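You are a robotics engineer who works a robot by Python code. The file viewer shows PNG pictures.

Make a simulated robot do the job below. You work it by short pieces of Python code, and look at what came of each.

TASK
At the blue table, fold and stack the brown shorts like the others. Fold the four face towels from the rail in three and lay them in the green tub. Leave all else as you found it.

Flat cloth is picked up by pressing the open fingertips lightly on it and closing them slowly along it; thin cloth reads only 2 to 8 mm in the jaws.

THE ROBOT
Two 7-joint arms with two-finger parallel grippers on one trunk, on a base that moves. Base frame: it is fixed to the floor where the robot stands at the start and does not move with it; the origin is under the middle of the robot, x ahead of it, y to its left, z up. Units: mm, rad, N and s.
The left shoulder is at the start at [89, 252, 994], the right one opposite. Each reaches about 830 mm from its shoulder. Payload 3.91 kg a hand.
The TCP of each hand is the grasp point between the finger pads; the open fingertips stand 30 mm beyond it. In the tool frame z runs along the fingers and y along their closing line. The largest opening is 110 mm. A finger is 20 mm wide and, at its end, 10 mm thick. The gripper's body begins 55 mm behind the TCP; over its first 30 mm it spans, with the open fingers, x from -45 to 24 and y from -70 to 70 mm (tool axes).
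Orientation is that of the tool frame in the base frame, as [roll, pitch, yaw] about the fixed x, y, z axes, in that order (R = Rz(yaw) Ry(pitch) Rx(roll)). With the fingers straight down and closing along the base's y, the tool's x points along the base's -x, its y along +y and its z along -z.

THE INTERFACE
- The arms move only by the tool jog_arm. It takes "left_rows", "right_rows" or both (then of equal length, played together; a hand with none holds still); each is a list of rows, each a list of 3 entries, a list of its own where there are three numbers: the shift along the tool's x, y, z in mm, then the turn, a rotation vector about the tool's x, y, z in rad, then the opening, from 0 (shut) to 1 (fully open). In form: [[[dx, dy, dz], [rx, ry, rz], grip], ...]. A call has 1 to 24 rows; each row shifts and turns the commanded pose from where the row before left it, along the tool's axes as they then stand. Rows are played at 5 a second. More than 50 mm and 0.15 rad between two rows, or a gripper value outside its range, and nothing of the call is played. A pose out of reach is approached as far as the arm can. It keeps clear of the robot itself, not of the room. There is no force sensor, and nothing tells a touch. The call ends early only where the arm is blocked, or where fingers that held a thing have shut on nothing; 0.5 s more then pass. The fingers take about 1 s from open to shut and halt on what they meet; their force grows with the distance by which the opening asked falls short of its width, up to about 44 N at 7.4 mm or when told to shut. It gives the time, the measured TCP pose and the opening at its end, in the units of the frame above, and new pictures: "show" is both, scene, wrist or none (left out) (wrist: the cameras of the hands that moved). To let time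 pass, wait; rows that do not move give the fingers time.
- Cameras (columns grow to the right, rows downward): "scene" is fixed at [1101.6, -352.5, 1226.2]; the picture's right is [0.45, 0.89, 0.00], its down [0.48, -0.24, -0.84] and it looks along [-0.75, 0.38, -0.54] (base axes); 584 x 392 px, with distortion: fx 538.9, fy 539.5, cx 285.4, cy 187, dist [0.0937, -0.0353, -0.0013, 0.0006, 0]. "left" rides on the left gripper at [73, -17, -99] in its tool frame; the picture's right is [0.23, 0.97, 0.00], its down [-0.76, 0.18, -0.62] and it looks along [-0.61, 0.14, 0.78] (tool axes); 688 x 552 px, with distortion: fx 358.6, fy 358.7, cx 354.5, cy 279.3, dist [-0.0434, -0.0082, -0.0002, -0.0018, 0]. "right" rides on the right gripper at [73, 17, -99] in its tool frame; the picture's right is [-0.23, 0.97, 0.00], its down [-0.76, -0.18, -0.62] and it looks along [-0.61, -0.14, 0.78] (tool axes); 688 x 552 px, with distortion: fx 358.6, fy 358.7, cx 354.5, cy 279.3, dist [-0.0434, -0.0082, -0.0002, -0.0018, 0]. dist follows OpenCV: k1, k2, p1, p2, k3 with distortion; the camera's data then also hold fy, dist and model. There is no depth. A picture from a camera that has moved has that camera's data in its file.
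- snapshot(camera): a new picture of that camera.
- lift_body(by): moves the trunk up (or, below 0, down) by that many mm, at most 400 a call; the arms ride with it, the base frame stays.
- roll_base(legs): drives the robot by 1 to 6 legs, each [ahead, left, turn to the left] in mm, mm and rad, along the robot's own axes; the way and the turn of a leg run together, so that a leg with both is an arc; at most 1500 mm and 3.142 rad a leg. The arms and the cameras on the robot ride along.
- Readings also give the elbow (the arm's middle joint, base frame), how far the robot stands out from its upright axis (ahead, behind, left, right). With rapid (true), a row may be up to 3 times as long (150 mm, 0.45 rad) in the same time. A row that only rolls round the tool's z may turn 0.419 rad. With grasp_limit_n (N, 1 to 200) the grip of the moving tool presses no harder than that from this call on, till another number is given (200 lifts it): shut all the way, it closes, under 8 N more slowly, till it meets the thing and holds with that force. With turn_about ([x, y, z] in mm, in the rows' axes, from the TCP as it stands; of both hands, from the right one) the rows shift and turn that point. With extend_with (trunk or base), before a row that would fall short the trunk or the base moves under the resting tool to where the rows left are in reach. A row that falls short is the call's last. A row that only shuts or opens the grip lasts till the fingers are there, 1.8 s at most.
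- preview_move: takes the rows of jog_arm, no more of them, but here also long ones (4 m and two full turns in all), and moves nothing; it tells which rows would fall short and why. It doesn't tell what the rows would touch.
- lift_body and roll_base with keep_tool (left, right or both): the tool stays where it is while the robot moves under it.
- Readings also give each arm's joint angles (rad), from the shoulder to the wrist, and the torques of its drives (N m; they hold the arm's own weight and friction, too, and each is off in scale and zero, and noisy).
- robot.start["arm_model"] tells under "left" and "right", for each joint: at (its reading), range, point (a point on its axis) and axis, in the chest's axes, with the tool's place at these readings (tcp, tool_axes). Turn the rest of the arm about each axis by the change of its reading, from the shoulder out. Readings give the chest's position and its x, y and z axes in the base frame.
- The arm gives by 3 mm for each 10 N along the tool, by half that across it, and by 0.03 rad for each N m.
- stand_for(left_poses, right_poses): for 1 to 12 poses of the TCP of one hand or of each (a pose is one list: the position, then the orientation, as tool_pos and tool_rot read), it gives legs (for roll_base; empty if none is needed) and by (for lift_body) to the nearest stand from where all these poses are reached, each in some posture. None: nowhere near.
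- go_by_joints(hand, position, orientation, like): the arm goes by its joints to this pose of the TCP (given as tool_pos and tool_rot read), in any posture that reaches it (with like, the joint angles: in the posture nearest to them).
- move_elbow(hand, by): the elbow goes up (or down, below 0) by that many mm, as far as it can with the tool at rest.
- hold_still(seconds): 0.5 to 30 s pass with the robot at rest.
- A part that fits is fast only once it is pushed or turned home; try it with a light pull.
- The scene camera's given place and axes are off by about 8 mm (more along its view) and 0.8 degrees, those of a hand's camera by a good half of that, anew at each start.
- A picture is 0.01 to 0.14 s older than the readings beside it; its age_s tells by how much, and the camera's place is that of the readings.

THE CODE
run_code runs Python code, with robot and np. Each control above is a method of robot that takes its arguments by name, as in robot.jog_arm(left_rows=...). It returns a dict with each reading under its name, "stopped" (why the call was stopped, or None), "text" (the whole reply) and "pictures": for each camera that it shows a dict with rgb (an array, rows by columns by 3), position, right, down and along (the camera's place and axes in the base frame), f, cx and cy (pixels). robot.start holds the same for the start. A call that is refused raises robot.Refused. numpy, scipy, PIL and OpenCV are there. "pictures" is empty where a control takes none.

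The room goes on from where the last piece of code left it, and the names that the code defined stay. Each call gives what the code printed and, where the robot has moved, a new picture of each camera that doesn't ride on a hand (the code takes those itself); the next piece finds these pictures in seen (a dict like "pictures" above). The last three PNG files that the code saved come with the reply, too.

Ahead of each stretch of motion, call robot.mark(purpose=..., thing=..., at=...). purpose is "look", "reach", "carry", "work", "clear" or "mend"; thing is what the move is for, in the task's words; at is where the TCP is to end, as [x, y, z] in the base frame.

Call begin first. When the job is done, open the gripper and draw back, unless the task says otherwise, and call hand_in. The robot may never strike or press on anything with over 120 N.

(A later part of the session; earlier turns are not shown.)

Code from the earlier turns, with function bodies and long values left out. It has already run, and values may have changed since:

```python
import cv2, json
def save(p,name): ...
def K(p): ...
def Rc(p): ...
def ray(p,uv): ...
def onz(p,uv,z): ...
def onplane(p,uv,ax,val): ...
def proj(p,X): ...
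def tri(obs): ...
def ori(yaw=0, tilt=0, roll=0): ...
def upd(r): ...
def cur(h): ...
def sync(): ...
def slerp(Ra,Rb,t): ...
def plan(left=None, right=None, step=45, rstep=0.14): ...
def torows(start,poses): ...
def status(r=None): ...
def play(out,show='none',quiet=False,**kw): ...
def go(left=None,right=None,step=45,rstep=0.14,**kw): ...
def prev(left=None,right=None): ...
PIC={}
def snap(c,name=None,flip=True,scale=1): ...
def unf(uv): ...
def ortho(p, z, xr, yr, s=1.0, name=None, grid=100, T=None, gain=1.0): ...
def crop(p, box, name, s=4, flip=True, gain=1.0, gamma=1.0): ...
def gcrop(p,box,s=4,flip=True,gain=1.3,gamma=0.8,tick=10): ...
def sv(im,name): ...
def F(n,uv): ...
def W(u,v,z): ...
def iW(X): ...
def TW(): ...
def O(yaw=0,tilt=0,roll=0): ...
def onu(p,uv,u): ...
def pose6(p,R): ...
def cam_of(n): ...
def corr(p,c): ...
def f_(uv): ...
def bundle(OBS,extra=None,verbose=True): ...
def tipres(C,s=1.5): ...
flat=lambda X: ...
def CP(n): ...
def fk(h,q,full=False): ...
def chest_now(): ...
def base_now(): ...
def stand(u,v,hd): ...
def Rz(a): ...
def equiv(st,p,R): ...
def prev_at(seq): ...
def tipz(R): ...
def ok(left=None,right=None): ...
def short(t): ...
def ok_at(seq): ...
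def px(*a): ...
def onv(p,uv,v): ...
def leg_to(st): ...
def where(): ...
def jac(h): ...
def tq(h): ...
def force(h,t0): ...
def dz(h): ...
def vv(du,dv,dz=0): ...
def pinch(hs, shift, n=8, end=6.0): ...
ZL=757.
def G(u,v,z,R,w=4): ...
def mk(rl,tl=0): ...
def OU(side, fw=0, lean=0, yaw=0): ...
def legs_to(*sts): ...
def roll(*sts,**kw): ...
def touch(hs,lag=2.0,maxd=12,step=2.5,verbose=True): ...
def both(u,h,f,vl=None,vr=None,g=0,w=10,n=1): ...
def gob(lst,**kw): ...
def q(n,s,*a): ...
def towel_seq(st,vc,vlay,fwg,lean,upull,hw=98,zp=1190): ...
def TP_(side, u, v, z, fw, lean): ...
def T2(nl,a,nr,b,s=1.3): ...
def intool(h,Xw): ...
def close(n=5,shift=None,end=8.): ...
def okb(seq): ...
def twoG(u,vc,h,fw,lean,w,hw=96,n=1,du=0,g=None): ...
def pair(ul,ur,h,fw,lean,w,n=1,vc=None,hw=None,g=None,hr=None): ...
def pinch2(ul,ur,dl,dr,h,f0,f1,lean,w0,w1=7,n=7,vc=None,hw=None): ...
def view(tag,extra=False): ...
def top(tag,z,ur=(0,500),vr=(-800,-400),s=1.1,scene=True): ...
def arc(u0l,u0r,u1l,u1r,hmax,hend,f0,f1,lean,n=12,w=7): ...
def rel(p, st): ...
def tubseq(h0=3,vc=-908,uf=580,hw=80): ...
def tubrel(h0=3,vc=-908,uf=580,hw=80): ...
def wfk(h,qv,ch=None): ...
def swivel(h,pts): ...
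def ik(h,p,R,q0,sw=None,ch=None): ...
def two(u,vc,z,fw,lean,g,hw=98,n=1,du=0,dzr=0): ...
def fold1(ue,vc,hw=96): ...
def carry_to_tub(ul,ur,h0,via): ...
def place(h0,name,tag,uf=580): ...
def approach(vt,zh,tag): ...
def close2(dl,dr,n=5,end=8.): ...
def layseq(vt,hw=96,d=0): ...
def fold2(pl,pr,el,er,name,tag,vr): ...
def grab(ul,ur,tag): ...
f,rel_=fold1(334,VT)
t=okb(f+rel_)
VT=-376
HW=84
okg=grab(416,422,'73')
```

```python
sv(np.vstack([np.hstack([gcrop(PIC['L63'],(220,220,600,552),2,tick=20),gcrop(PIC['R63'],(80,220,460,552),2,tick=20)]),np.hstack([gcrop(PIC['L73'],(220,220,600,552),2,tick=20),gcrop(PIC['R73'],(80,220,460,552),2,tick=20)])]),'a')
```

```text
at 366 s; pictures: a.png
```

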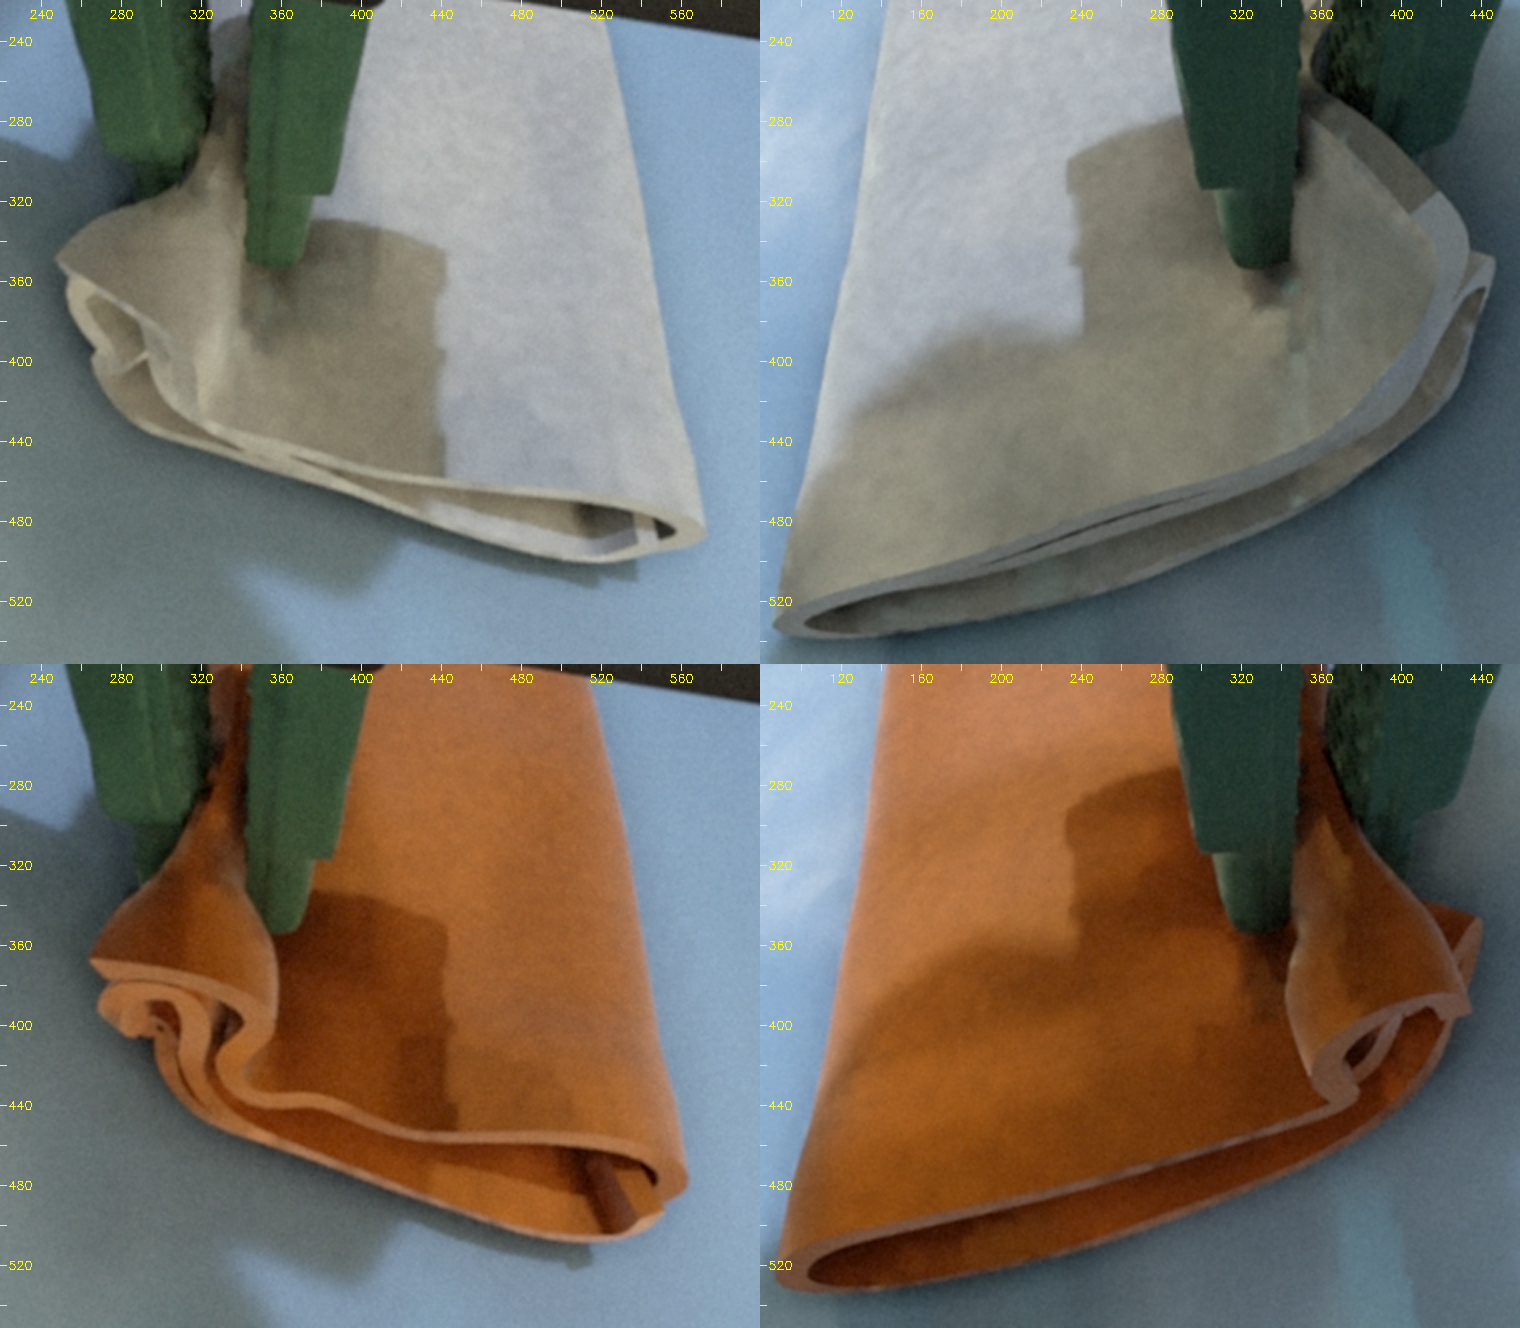

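```python
h0=52
robot.mark(purpose='carry',thing='folded orange face towel',at=G(534,-908+HW,ZL+h0+10,OU('left',-8,3))[0].tolist())
okc=carry_to_tub(416-19,422-19,h0,[stand(-118,-640,-4)]);print(okc);view('74');top('74',812,(330,700),(-1130,-690),1.4,scene=False)
```

```text
every row is in reach every row is in reach
left [ 785.4 -101.7 1004.7] err [-0.9 -0.4  0.2] rot err 0.008 w 8.6 q [2.38, 0.25, -1.7, 1.87, 1.4, -1.46, 0.18] elb [641.1, 187.8, 1209.8]
right [ 831.4 -266.6 1007.6] err [-0.5 -0.3 -0.9] rot err 0.008 w 8.3 q [2.41, 0.8, -1.77, 2.07, 1.43, -1.27, -0.4] elb [666.0, -590.8, 1192.9]
t 368.3 base [301.6, -166.8, 0.136] chest [350.2, -158.3, 1123.7] trunk [-378.0, 136.0] stopped None
stand [-178.6 -382.5] heading 0.2
left tcp [ 309.6 -382.  1004.7] tip [ 322.2 -382.   977.5] elbow [ 204.9  -76.  1209.8]
right tcp [ 333.4 -551.5 1007.6] tip [ 345.5 -548.3  980.4] elbow [ 126.6 -851.  1192.9]
stand [ -97.1 -760. ] heading -7.4
left tcp [ 390.7 -822.5 1004.5] tip [ 403.3 -824.   977.3] elbow [ 325.3 -504.3 1210. ]
right tcp [ 393.7 -993.7 1007.3] tip [ 406.2 -992.1  980.1] elbow [  151.2 -1263.2  1193.9]
t 372.4 stopped None 8.6 8.3
True
at 373 s; pictures: scene, v74.png, t74.png
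```

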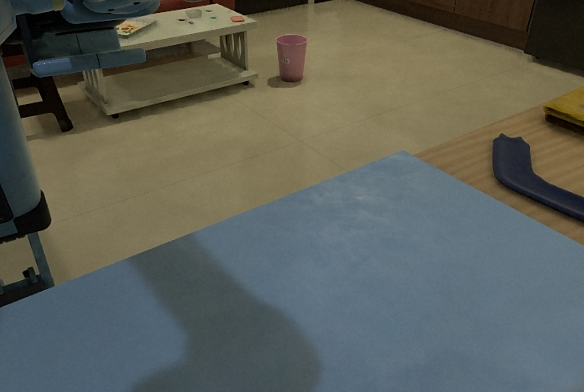

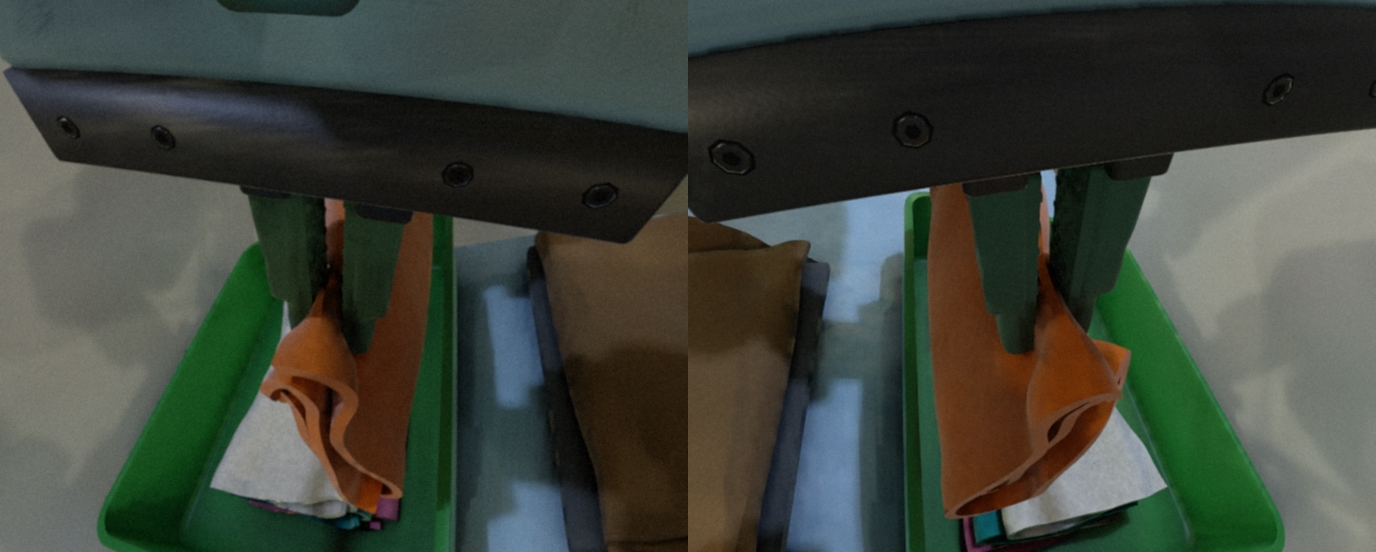

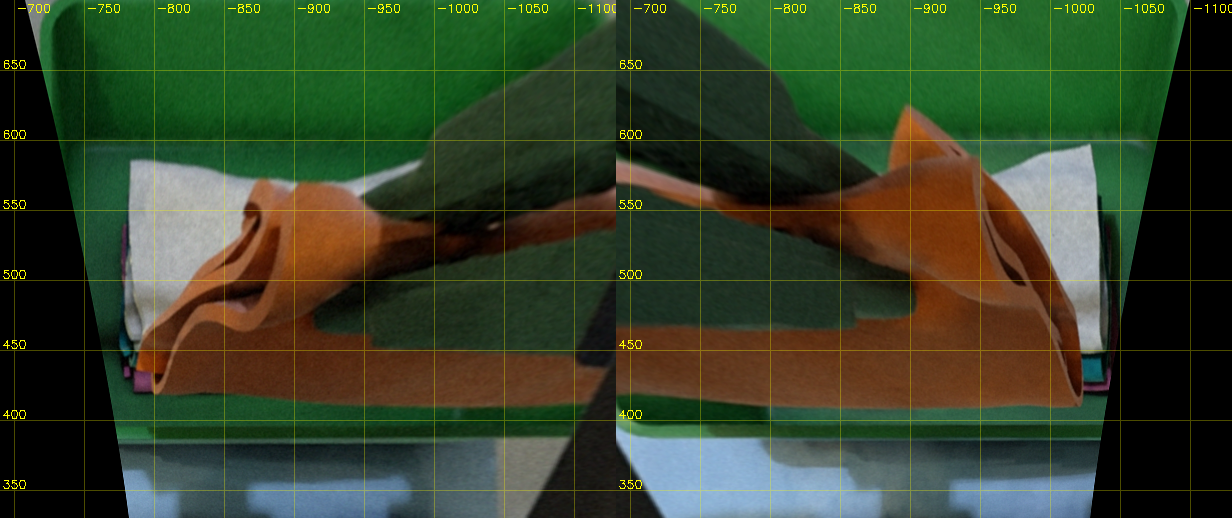

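```python
place(h0,'orange face towel','75',uf=578)
```

```text
every row is in reach
left [1067.  -508.1  851.8] err [-1.2  0.2  1. ] rot err 0.013 w 8.3 q [1.97, -0.1, -1.66, 0.54, 1.72, -1.5, -0.82] elb [827.9, -337.0, 1078.9]
right [1092.6 -676.   856.2] err [-0.2  1.7  1.4] rot err 0.008 w 8.0 q [2.02, 0.14, -1.77, 0.62, 1.8, -1.52, -1.23] elb [836.1, -797.0, 1090.0]
t 375.8 base [432.2, -530.1, 0.003] chest [484.4, -527.7, 1123.8] trunk [-379.0, 136.0] stopped None
left [ 982.6 -518.7  971.4] err [-1.   0.9  0.4] rot err 0.003 w 70.1 q [2.32, 0.24, -1.77, 1.66, 1.41, -1.35, -0.0] elb [823.0, -225.1, 1189.0]
right [1007.3 -687.4  975.7] err [-0.9  1.6  0.7] rot err 0.004 w 69.8 q [2.36, 0.68, -1.84, 1.81, 1.47, -1.19, -0.54] elb [772.0, -964.1, 1186.0]
t 379.2 base [432.2, -530.1, 0.003] chest [485.0, -527.4, 1123.6] trunk [-379.0, 136.0] stopped None
stand [ -97.2 -759.9] heading -7.4
left tcp [ 449.9 -821.4  971.4] tip [ 461.1 -823.   943.6] elbow [ 330.5 -509.3 1189. ]
right tcp [ 452.1 -991.9  975.7] tip [ 463.3 -990.5  947.9] elbow [  182.3 -1235.1  1186. ]
at 379 s; pictures: scene, v75a.png, v75.png, t75.png
```

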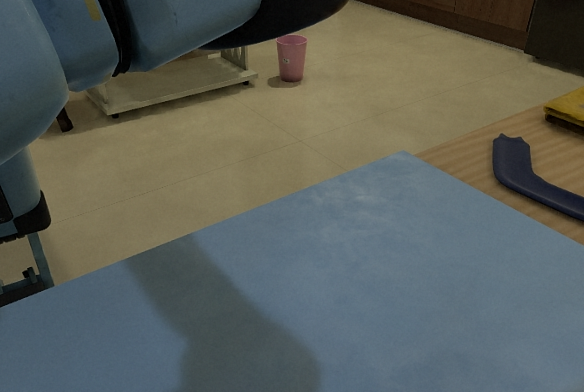

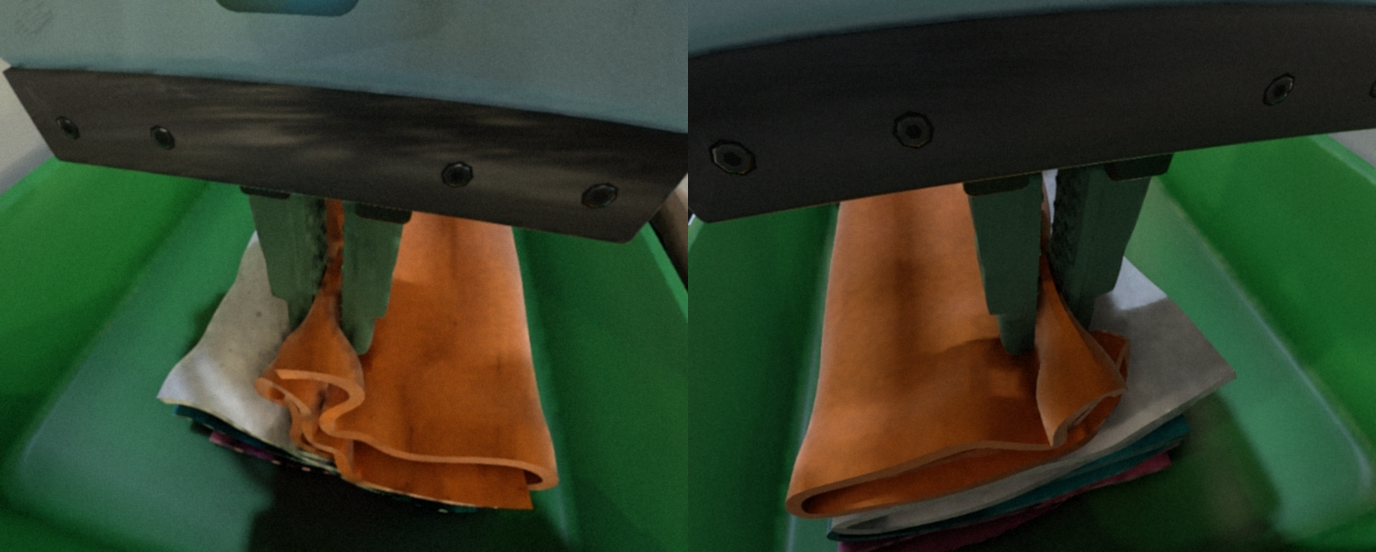

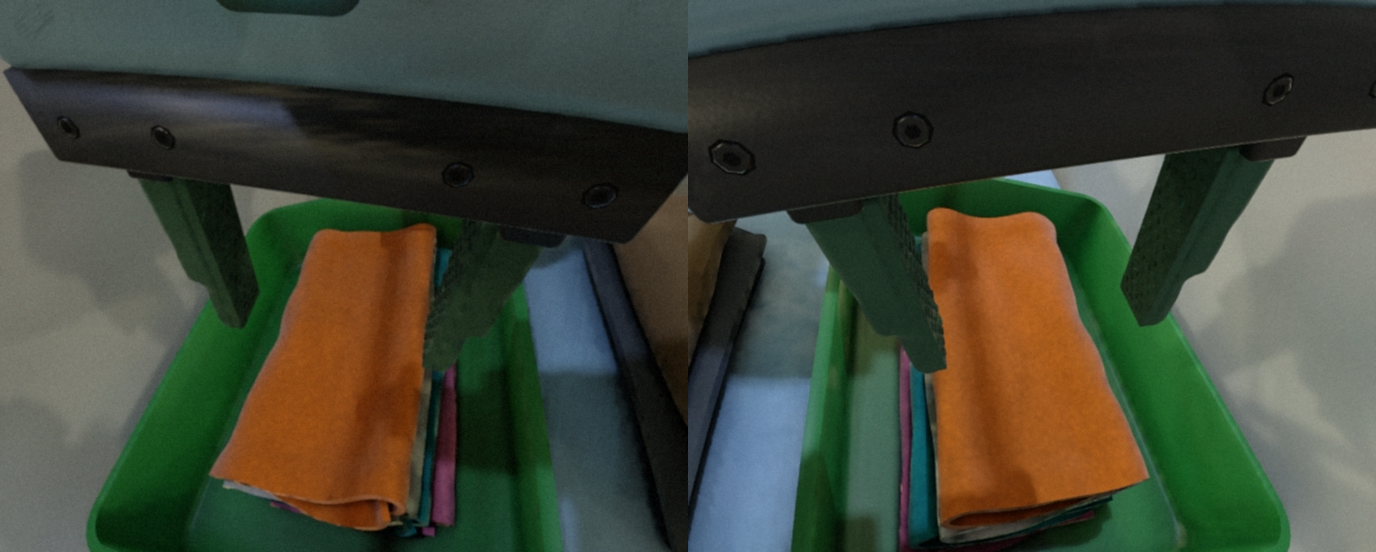

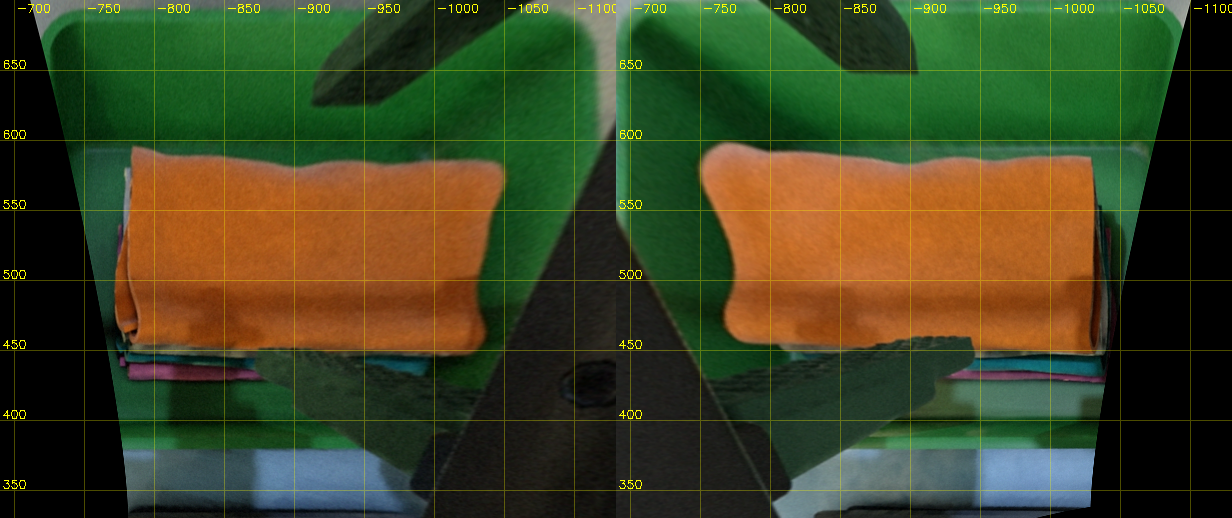

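```python
def proj(p,X):
    d=np.array(X,float)-np.array(p['position'],float)
    c=np.array([d@np.array(p['right']),d@np.array(p['down']),d@np.array(p['along'])])
    uv,_=cv2.projectPoints(c.reshape(1,3),np.zeros(3),np.zeros(3),np.array([[358.6,0,354.5],[0,358.7,279.3],[0,0,1]]),np.array([-0.0434,-0.0082,-0.0002,-0.0018,0]))
    uv=uv.ravel(); return np.array([687-uv[0],551-uv[1]]),c[2]
pts=[(-240,-1040,0),(-275,-1031,432),(-212,-1035,945),(-675,-977,0)]
for k in PIC:
    if k[0]=='L':
        o=[proj(CP(k),W(*x)) for x in pts]
        ins=[i for i,(a,z) in enumerate(o) if z>0 and 0<a[0]<688 and 200<a[1]<552]
        if ins: print(k,[(i,np.round(o[i][0])) for i in ins])
```

```text
L2 [(0, array([549., 535.]))]
L11 [(0, array([628., 295.]))]
L12 [(0, array([564., 310.])), (1, array([671., 220.])), (3, array([685., 356.]))]
L13 [(0, array([517., 317.])), (1, array([622., 241.])), (3, array([622., 368.]))]
L14 [(0, array([637., 292.]))]
L15 [(0, array([596., 250.]))]
L16 [(0, array([497., 262.])), (3, array([623., 292.]))]
L17 [(0, array([480., 244.])), (3, array([593., 290.]))]
L18 [(0, array([455., 246.])), (3, array([559., 296.]))]
L19 [(0, array([476., 278.])), (3, array([588., 310.]))]
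L20 [(0, array([501., 371.])), (1, array([579., 303.])), (3, array([633., 400.]))]
L21 [(0, array([438., 460.])), (1, array([508., 422.])), (2, array([656., 223.])), (3, array([593., 517.]))]
L22 [(0, array([446., 450.])), (1, array([592., 418.])), (2, array([621., 242.])), (3, array([584., 515.]))]
L23 [(0, array([539., 453.])), (1, array([646., 399.]))]
L28 [(0, array([637., 330.]))]
L31 [(3, array([497., 294.]))]
L32 [(0, array([530., 406.])), (1, array([610., 303.]))]
L33 [(0, array([520., 365.])), (1, array([606., 245.]))]
L34 [(0, array([549., 366.])), (1, array([633., 237.]))]
L35 [(0, array([439., 394.])), (1, array([557., 335.])), (3, array([548., 459.]))]
L36 [(0, array([575., 384.]))]
L37 [(0, array([522., 371.])), (1, array([653., 292.])), (3, array([658., 428.]))]
L38 [(0, array([490., 372.])), (1, array([617., 300.])), (3, array([615., 432.]))]
L39 [(1, array([472., 298.]))]
L40 [(0, array([609., 501.]))]
L41 [(1, array([285., 263.]))]
L45 [(2, array([184., 368.]))]
L46 [(0, array([437., 278.]))]
L48 [(0, array([534., 382.])), (1, array([609., 279.]))]
L49 [(0, array([557., 341.])), (1, array([637., 213.]))]
L50 [(0, array([444., 375.])), (1, array([556., 313.])), (3, array([547., 438.]))]
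L51 [(0, array([576., 361.]))]
L52 [(0, array([497., 349.])), (1, array([618., 274.])), (3, array([617., 407.]))]
L53 [(1, array([502., 303.]))]
L54a [(0, array([604., 500.]))]
L54 [(1, array([271., 260.]))]
L56 [(1, array([310., 454.]))]
L60 [(3, array([512., 277.]))]
L61 [(0, array([535., 358.])), (1, array([603., 254.]))]
L62a [(0, array([553., 315.]))]
L62b [(0, array([449., 352.])), (1, array([554., 289.])), (3, array([547., 413.]))]
L62 [(0, array([572., 338.])), (1, array([675., 241.]))]
L63 [(0, array([499., 326.])), (1, array([611., 248.])), (3, array([612., 381.]))]
L64 [(1, array([478., 299.]))]
L65a [(0, array([599., 501.]))]
L65 [(1, array([344., 273.]))]
Lo0 [(1, array([344., 273.]))]
L70 [(3, array([609., 277.]))]
L71 [(0, array([532., 347.])), (1, array([598., 244.])), (3, array([682., 380.]))]
L72a [(0, array([552., 306.]))]
L72b [(0, array([447., 346.])), (1, array([549., 282.])), (3, array([543., 406.]))]
L72 [(0, array([570., 330.])), (1, array([669., 233.]))]
L73 [(0, array([498., 319.])), (1, array([607., 240.])), (3, array([611., 373.]))]
L74 [(1, array([548., 312.]))]
L75a [(0, array([594., 503.]))]
L75 [(1, array([378., 279.]))]
at 379 s; pictures: none, as the robot has not moved
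```

```python
ims=[]
for k in ['L32','L48','L71']:
    box=(480,200,688,440); s=2.8
    im=gcrop(PIC[k],box,s,gain=1.8,tick=20)
    for x in pts:
        a,z=proj(CP(k),W(*x)); cv2.circle(im,(int((a[0]-box[0]+.5)*s),int((a[1]-box[1]+.5)*s)),6,(0,255,0),1)
    ims.append(im)
sv(np.hstack(ims),'a')
```

```text
at 379 s; pictures: a.png
```

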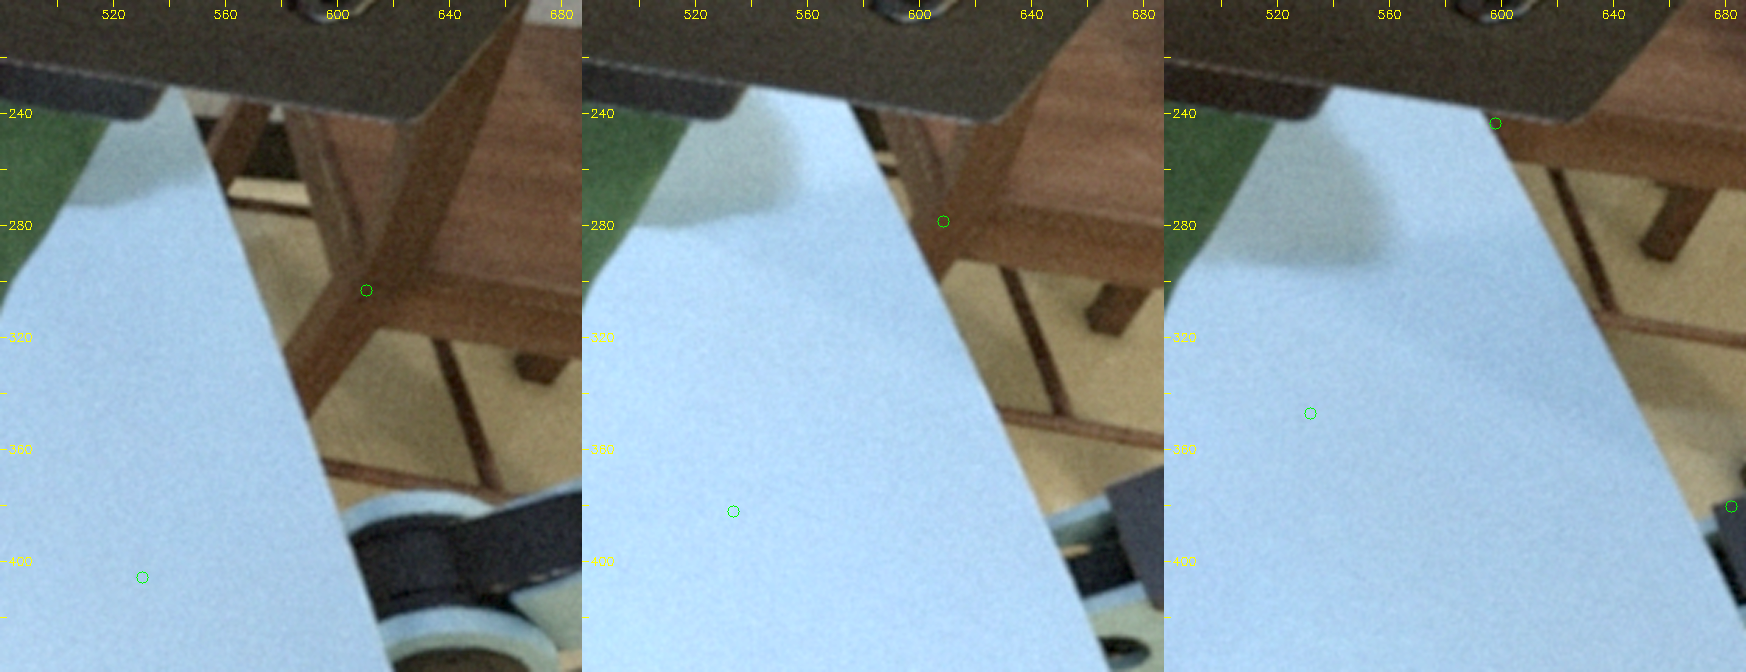

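```python
for k,a,b in [('L32',(654,374),(671,334)),('L48',(651,348),(667,318)),('L71',(640,311),(657,290))]:
    print(k,iW(onz(CP(k),q('',1,a),150))[0],iW(onz(CP(k),q('',1,b),0))[0])
```

```text
L32 [ -517.7 -1089.6   150. ] [ -763.1 -1396.4     0. ]
L48 [ -522.6 -1096.3   150. ] [ -763.5 -1389.6     0. ]
L71 [ -528.6 -1107.    150. ] [ -769.7 -1403.2     0. ]
at 379 s; pictures: none, as the robot has not moved
```

```python
seq=[two(300,-890,1030,16,3,0.7,hw=100)]
t=okb(seq);print(t)
if 'every' in t:
    robot.mark(purpose='clear',thing='green tub with the four face towels',at=seq[-1][0][0].tolist())
    r=gob(seq,step=35);where();view('76');top('76',815,(0,700),(-1150,-650),1.1,scene=False)
```

```text
every row is in reach
left [ 820.4 -505.6 1059.2] err [-1.1  1.3  0.4] rot err 0.005 w 76.2 q [2.53, 0.33, -1.57, 2.1, 1.73, -1.52, 0.32] elb [792.8, -196.0, 1257.1]
right [ 846.7 -707.  1059.4] err [-1.6  1.3  0.6] rot err 0.008 w 75.8 q [2.61, 0.89, -1.71, 2.28, 1.75, -1.43, -0.32] elb [706.0, -1019.2, 1230.0]
t 381.0 base [432.3, -530.1, 0.003] chest [485.5, -527.3, 1123.5] trunk [-379.0, 136.0] stopped None
stand [ -97.1 -759.9] heading -7.4
left tcp [ 290.9 -787.  1059.2] tip [ 299.3 -788.5 1030.4] elbow [ 304.5 -476.5 1257.1]
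right tcp [ 290.3 -990.1 1059.4] tip [ 298.8 -988.6 1030.7] elbow [  109.5 -1280.9  1230. ]
Traceback (most recent call last):
  File "code122", line 5, in <module>
    r=gob(seq,step=35);where();view('76');top('76',815,(0,700),(-1150,-650),1.1,scene=False)
                                          ~~~^^^^^^^^^^^^^^^^^^^^^^^^^^^^^^^^^^^^^^^^^^^^^^^
  File "code62", line 17, in top
    ims=[ortho(CP('L'+tag),z,ur,vr,s,None,grid=50,T=TW(),gain=1.5),ortho(CP('R'+tag),z+4,ur,vr,s,None,grid=50,T=TW(),gain=1.4)]
         ~~~~~^^^^^^^^^^^^^^^^^^^^^^^^^^^^^^^^^^^^^^^^^^^^^^^^^^^^
  File "code6", line 9, in ortho
    uv=proj(p,Q).reshape(*X.shape,2).astype(np.float32)
       ~~~~^^^^^
  File "code119", line 4, in proj
    uv,_=cv2.projectPoints(c.reshape(1,3),np.zeros(3),np.zeros(3),np.array([[358.6,0,354.5],[0,358.7,279.3],[0,0,1]]),np.array([-0.0434,-0.0082,-0.0002,-0.0018,0]))
                           ~~~~~~~~~^^^^^
ValueError: cannot reshape array of size 1270500 into shape (1,3)
at 381 s; pictures: scene, v76.png
```

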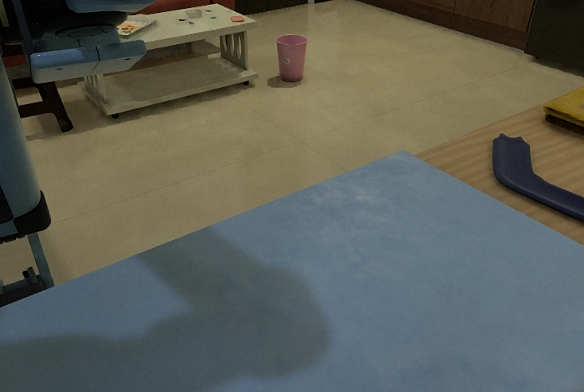

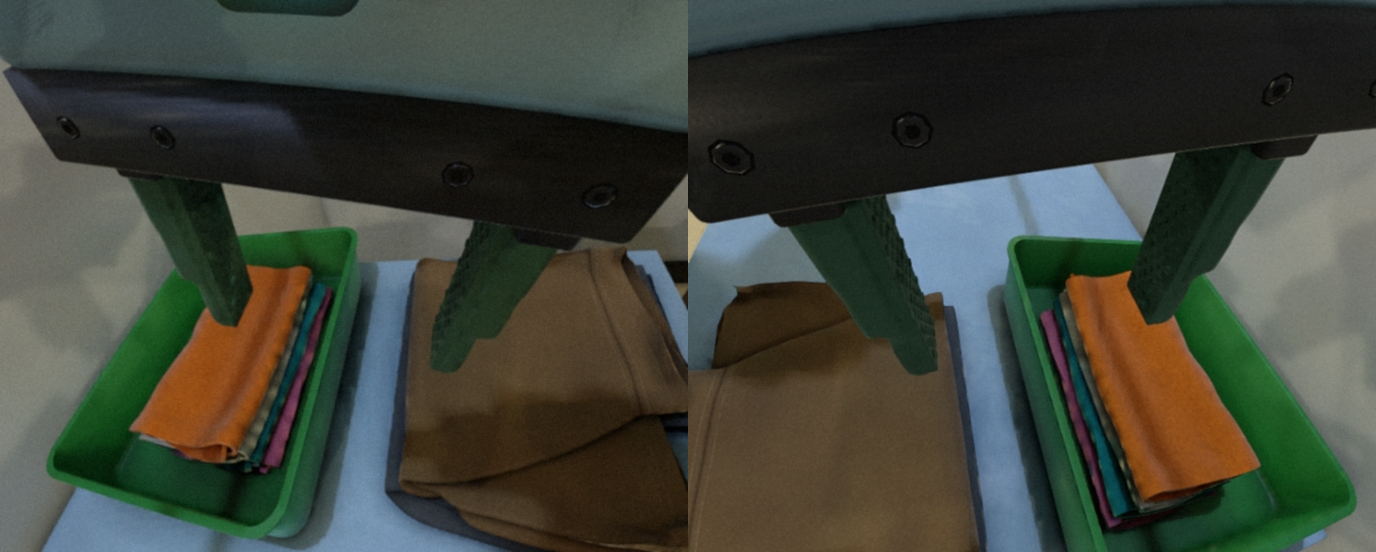

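```python
def proj(p,X):
    d=np.array(X,float).reshape(-1,3)-np.array(p['position'],float)
    c=d@np.array([p['right'],p['down'],p['along']],float).T
    z=np.maximum(c[:,2],1e-3); x=c[:,0]/z; y=c[:,1]/z; r2=np.minimum(x*x+y*y,3)
    k1,k2,p1,p2=-0.0434,-0.0082,-0.0002,-0.0018
    f=1+k1*r2+k2*r2*r2
    return np.stack([358.6*(x*f+2*p1*x*y+p2*(r2+2*x*x))+354.5,358.7*(y*f+p1*(r2+2*y*y)+2*p2*x*y)+279.3],-1)
ims=[ortho(CP(k),815,(0,700),(-1150,-650),1.0,None,grid=50,T=TW(),gain=1.6) for k in ['L23','L76','R76']]
sv(np.hstack(ims),'a')
sv(np.hstack([gcrop(PIC['L21'],(0,0,688,552),1.1,tick=50),gcrop(PIC['L23'],(0,0,688,552),1.1,tick=50)]),'b')
```

```text
at 381 s; pictures: a.png, b.png
```

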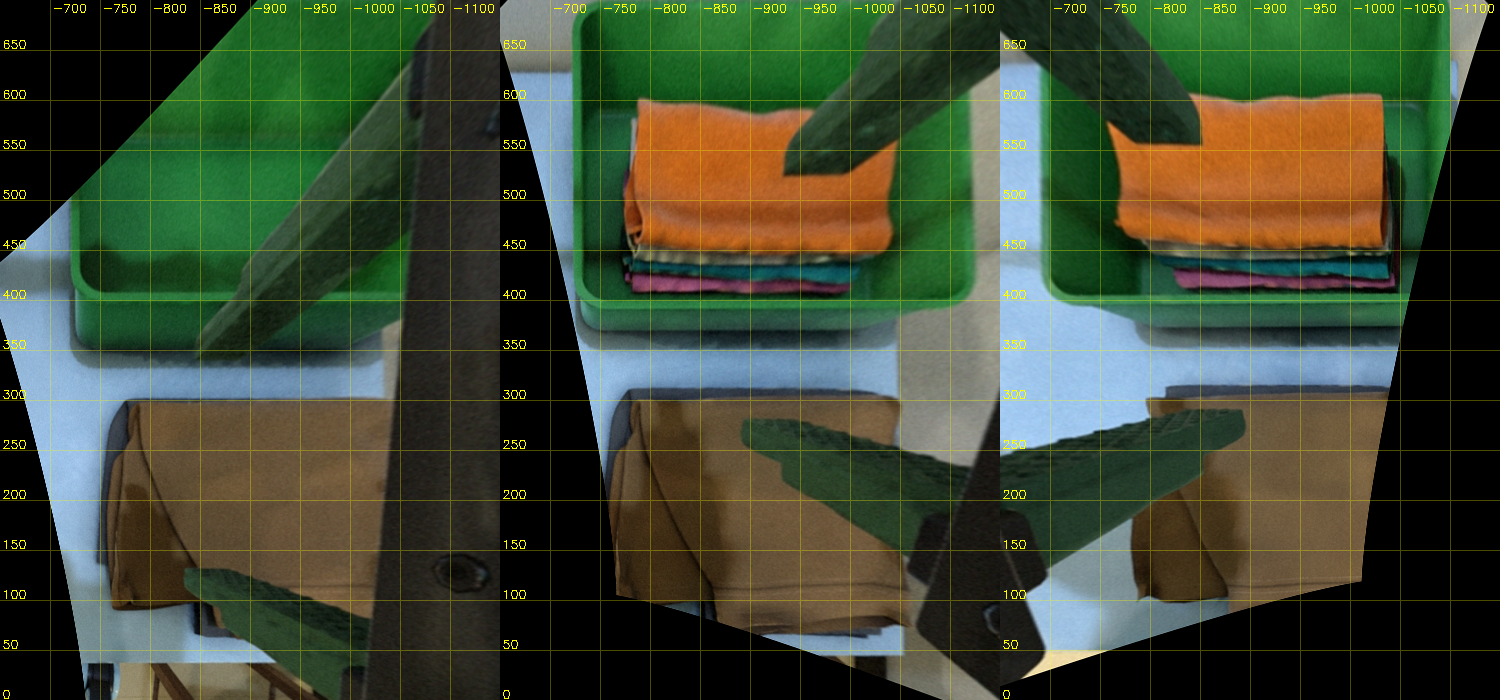

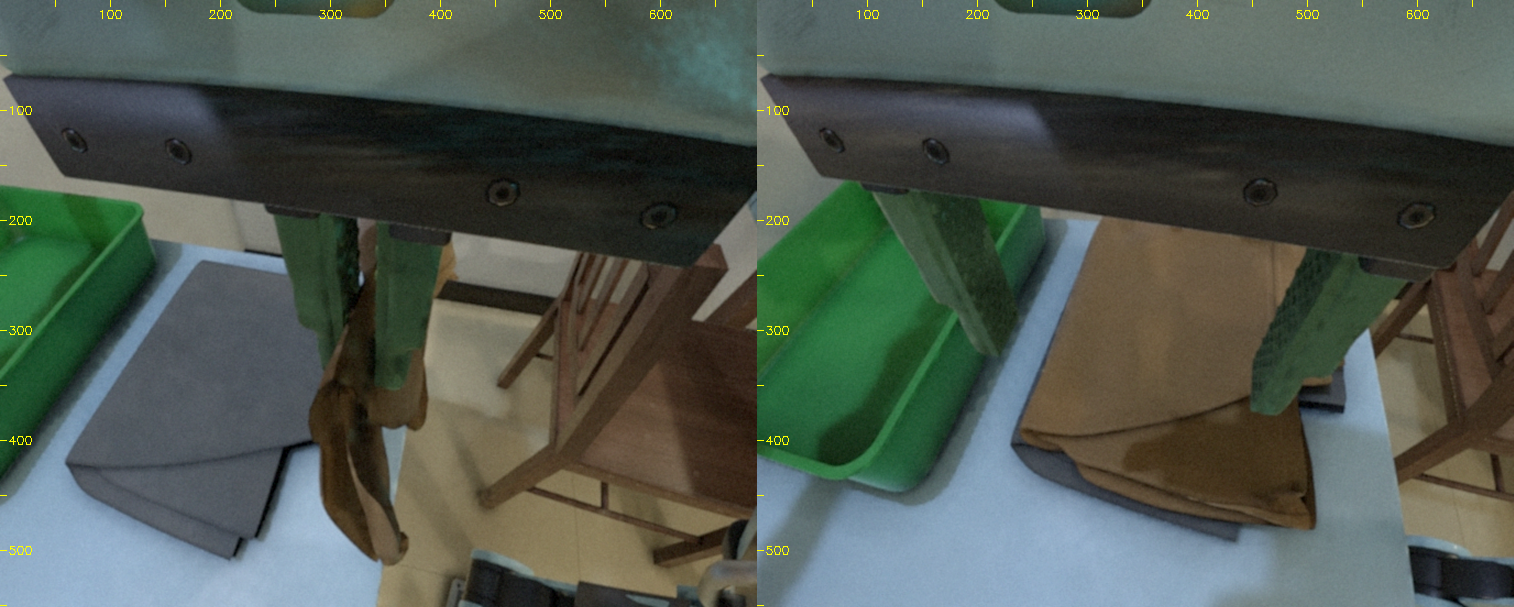

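Request:
hand_in()

```text
Handed in.
```

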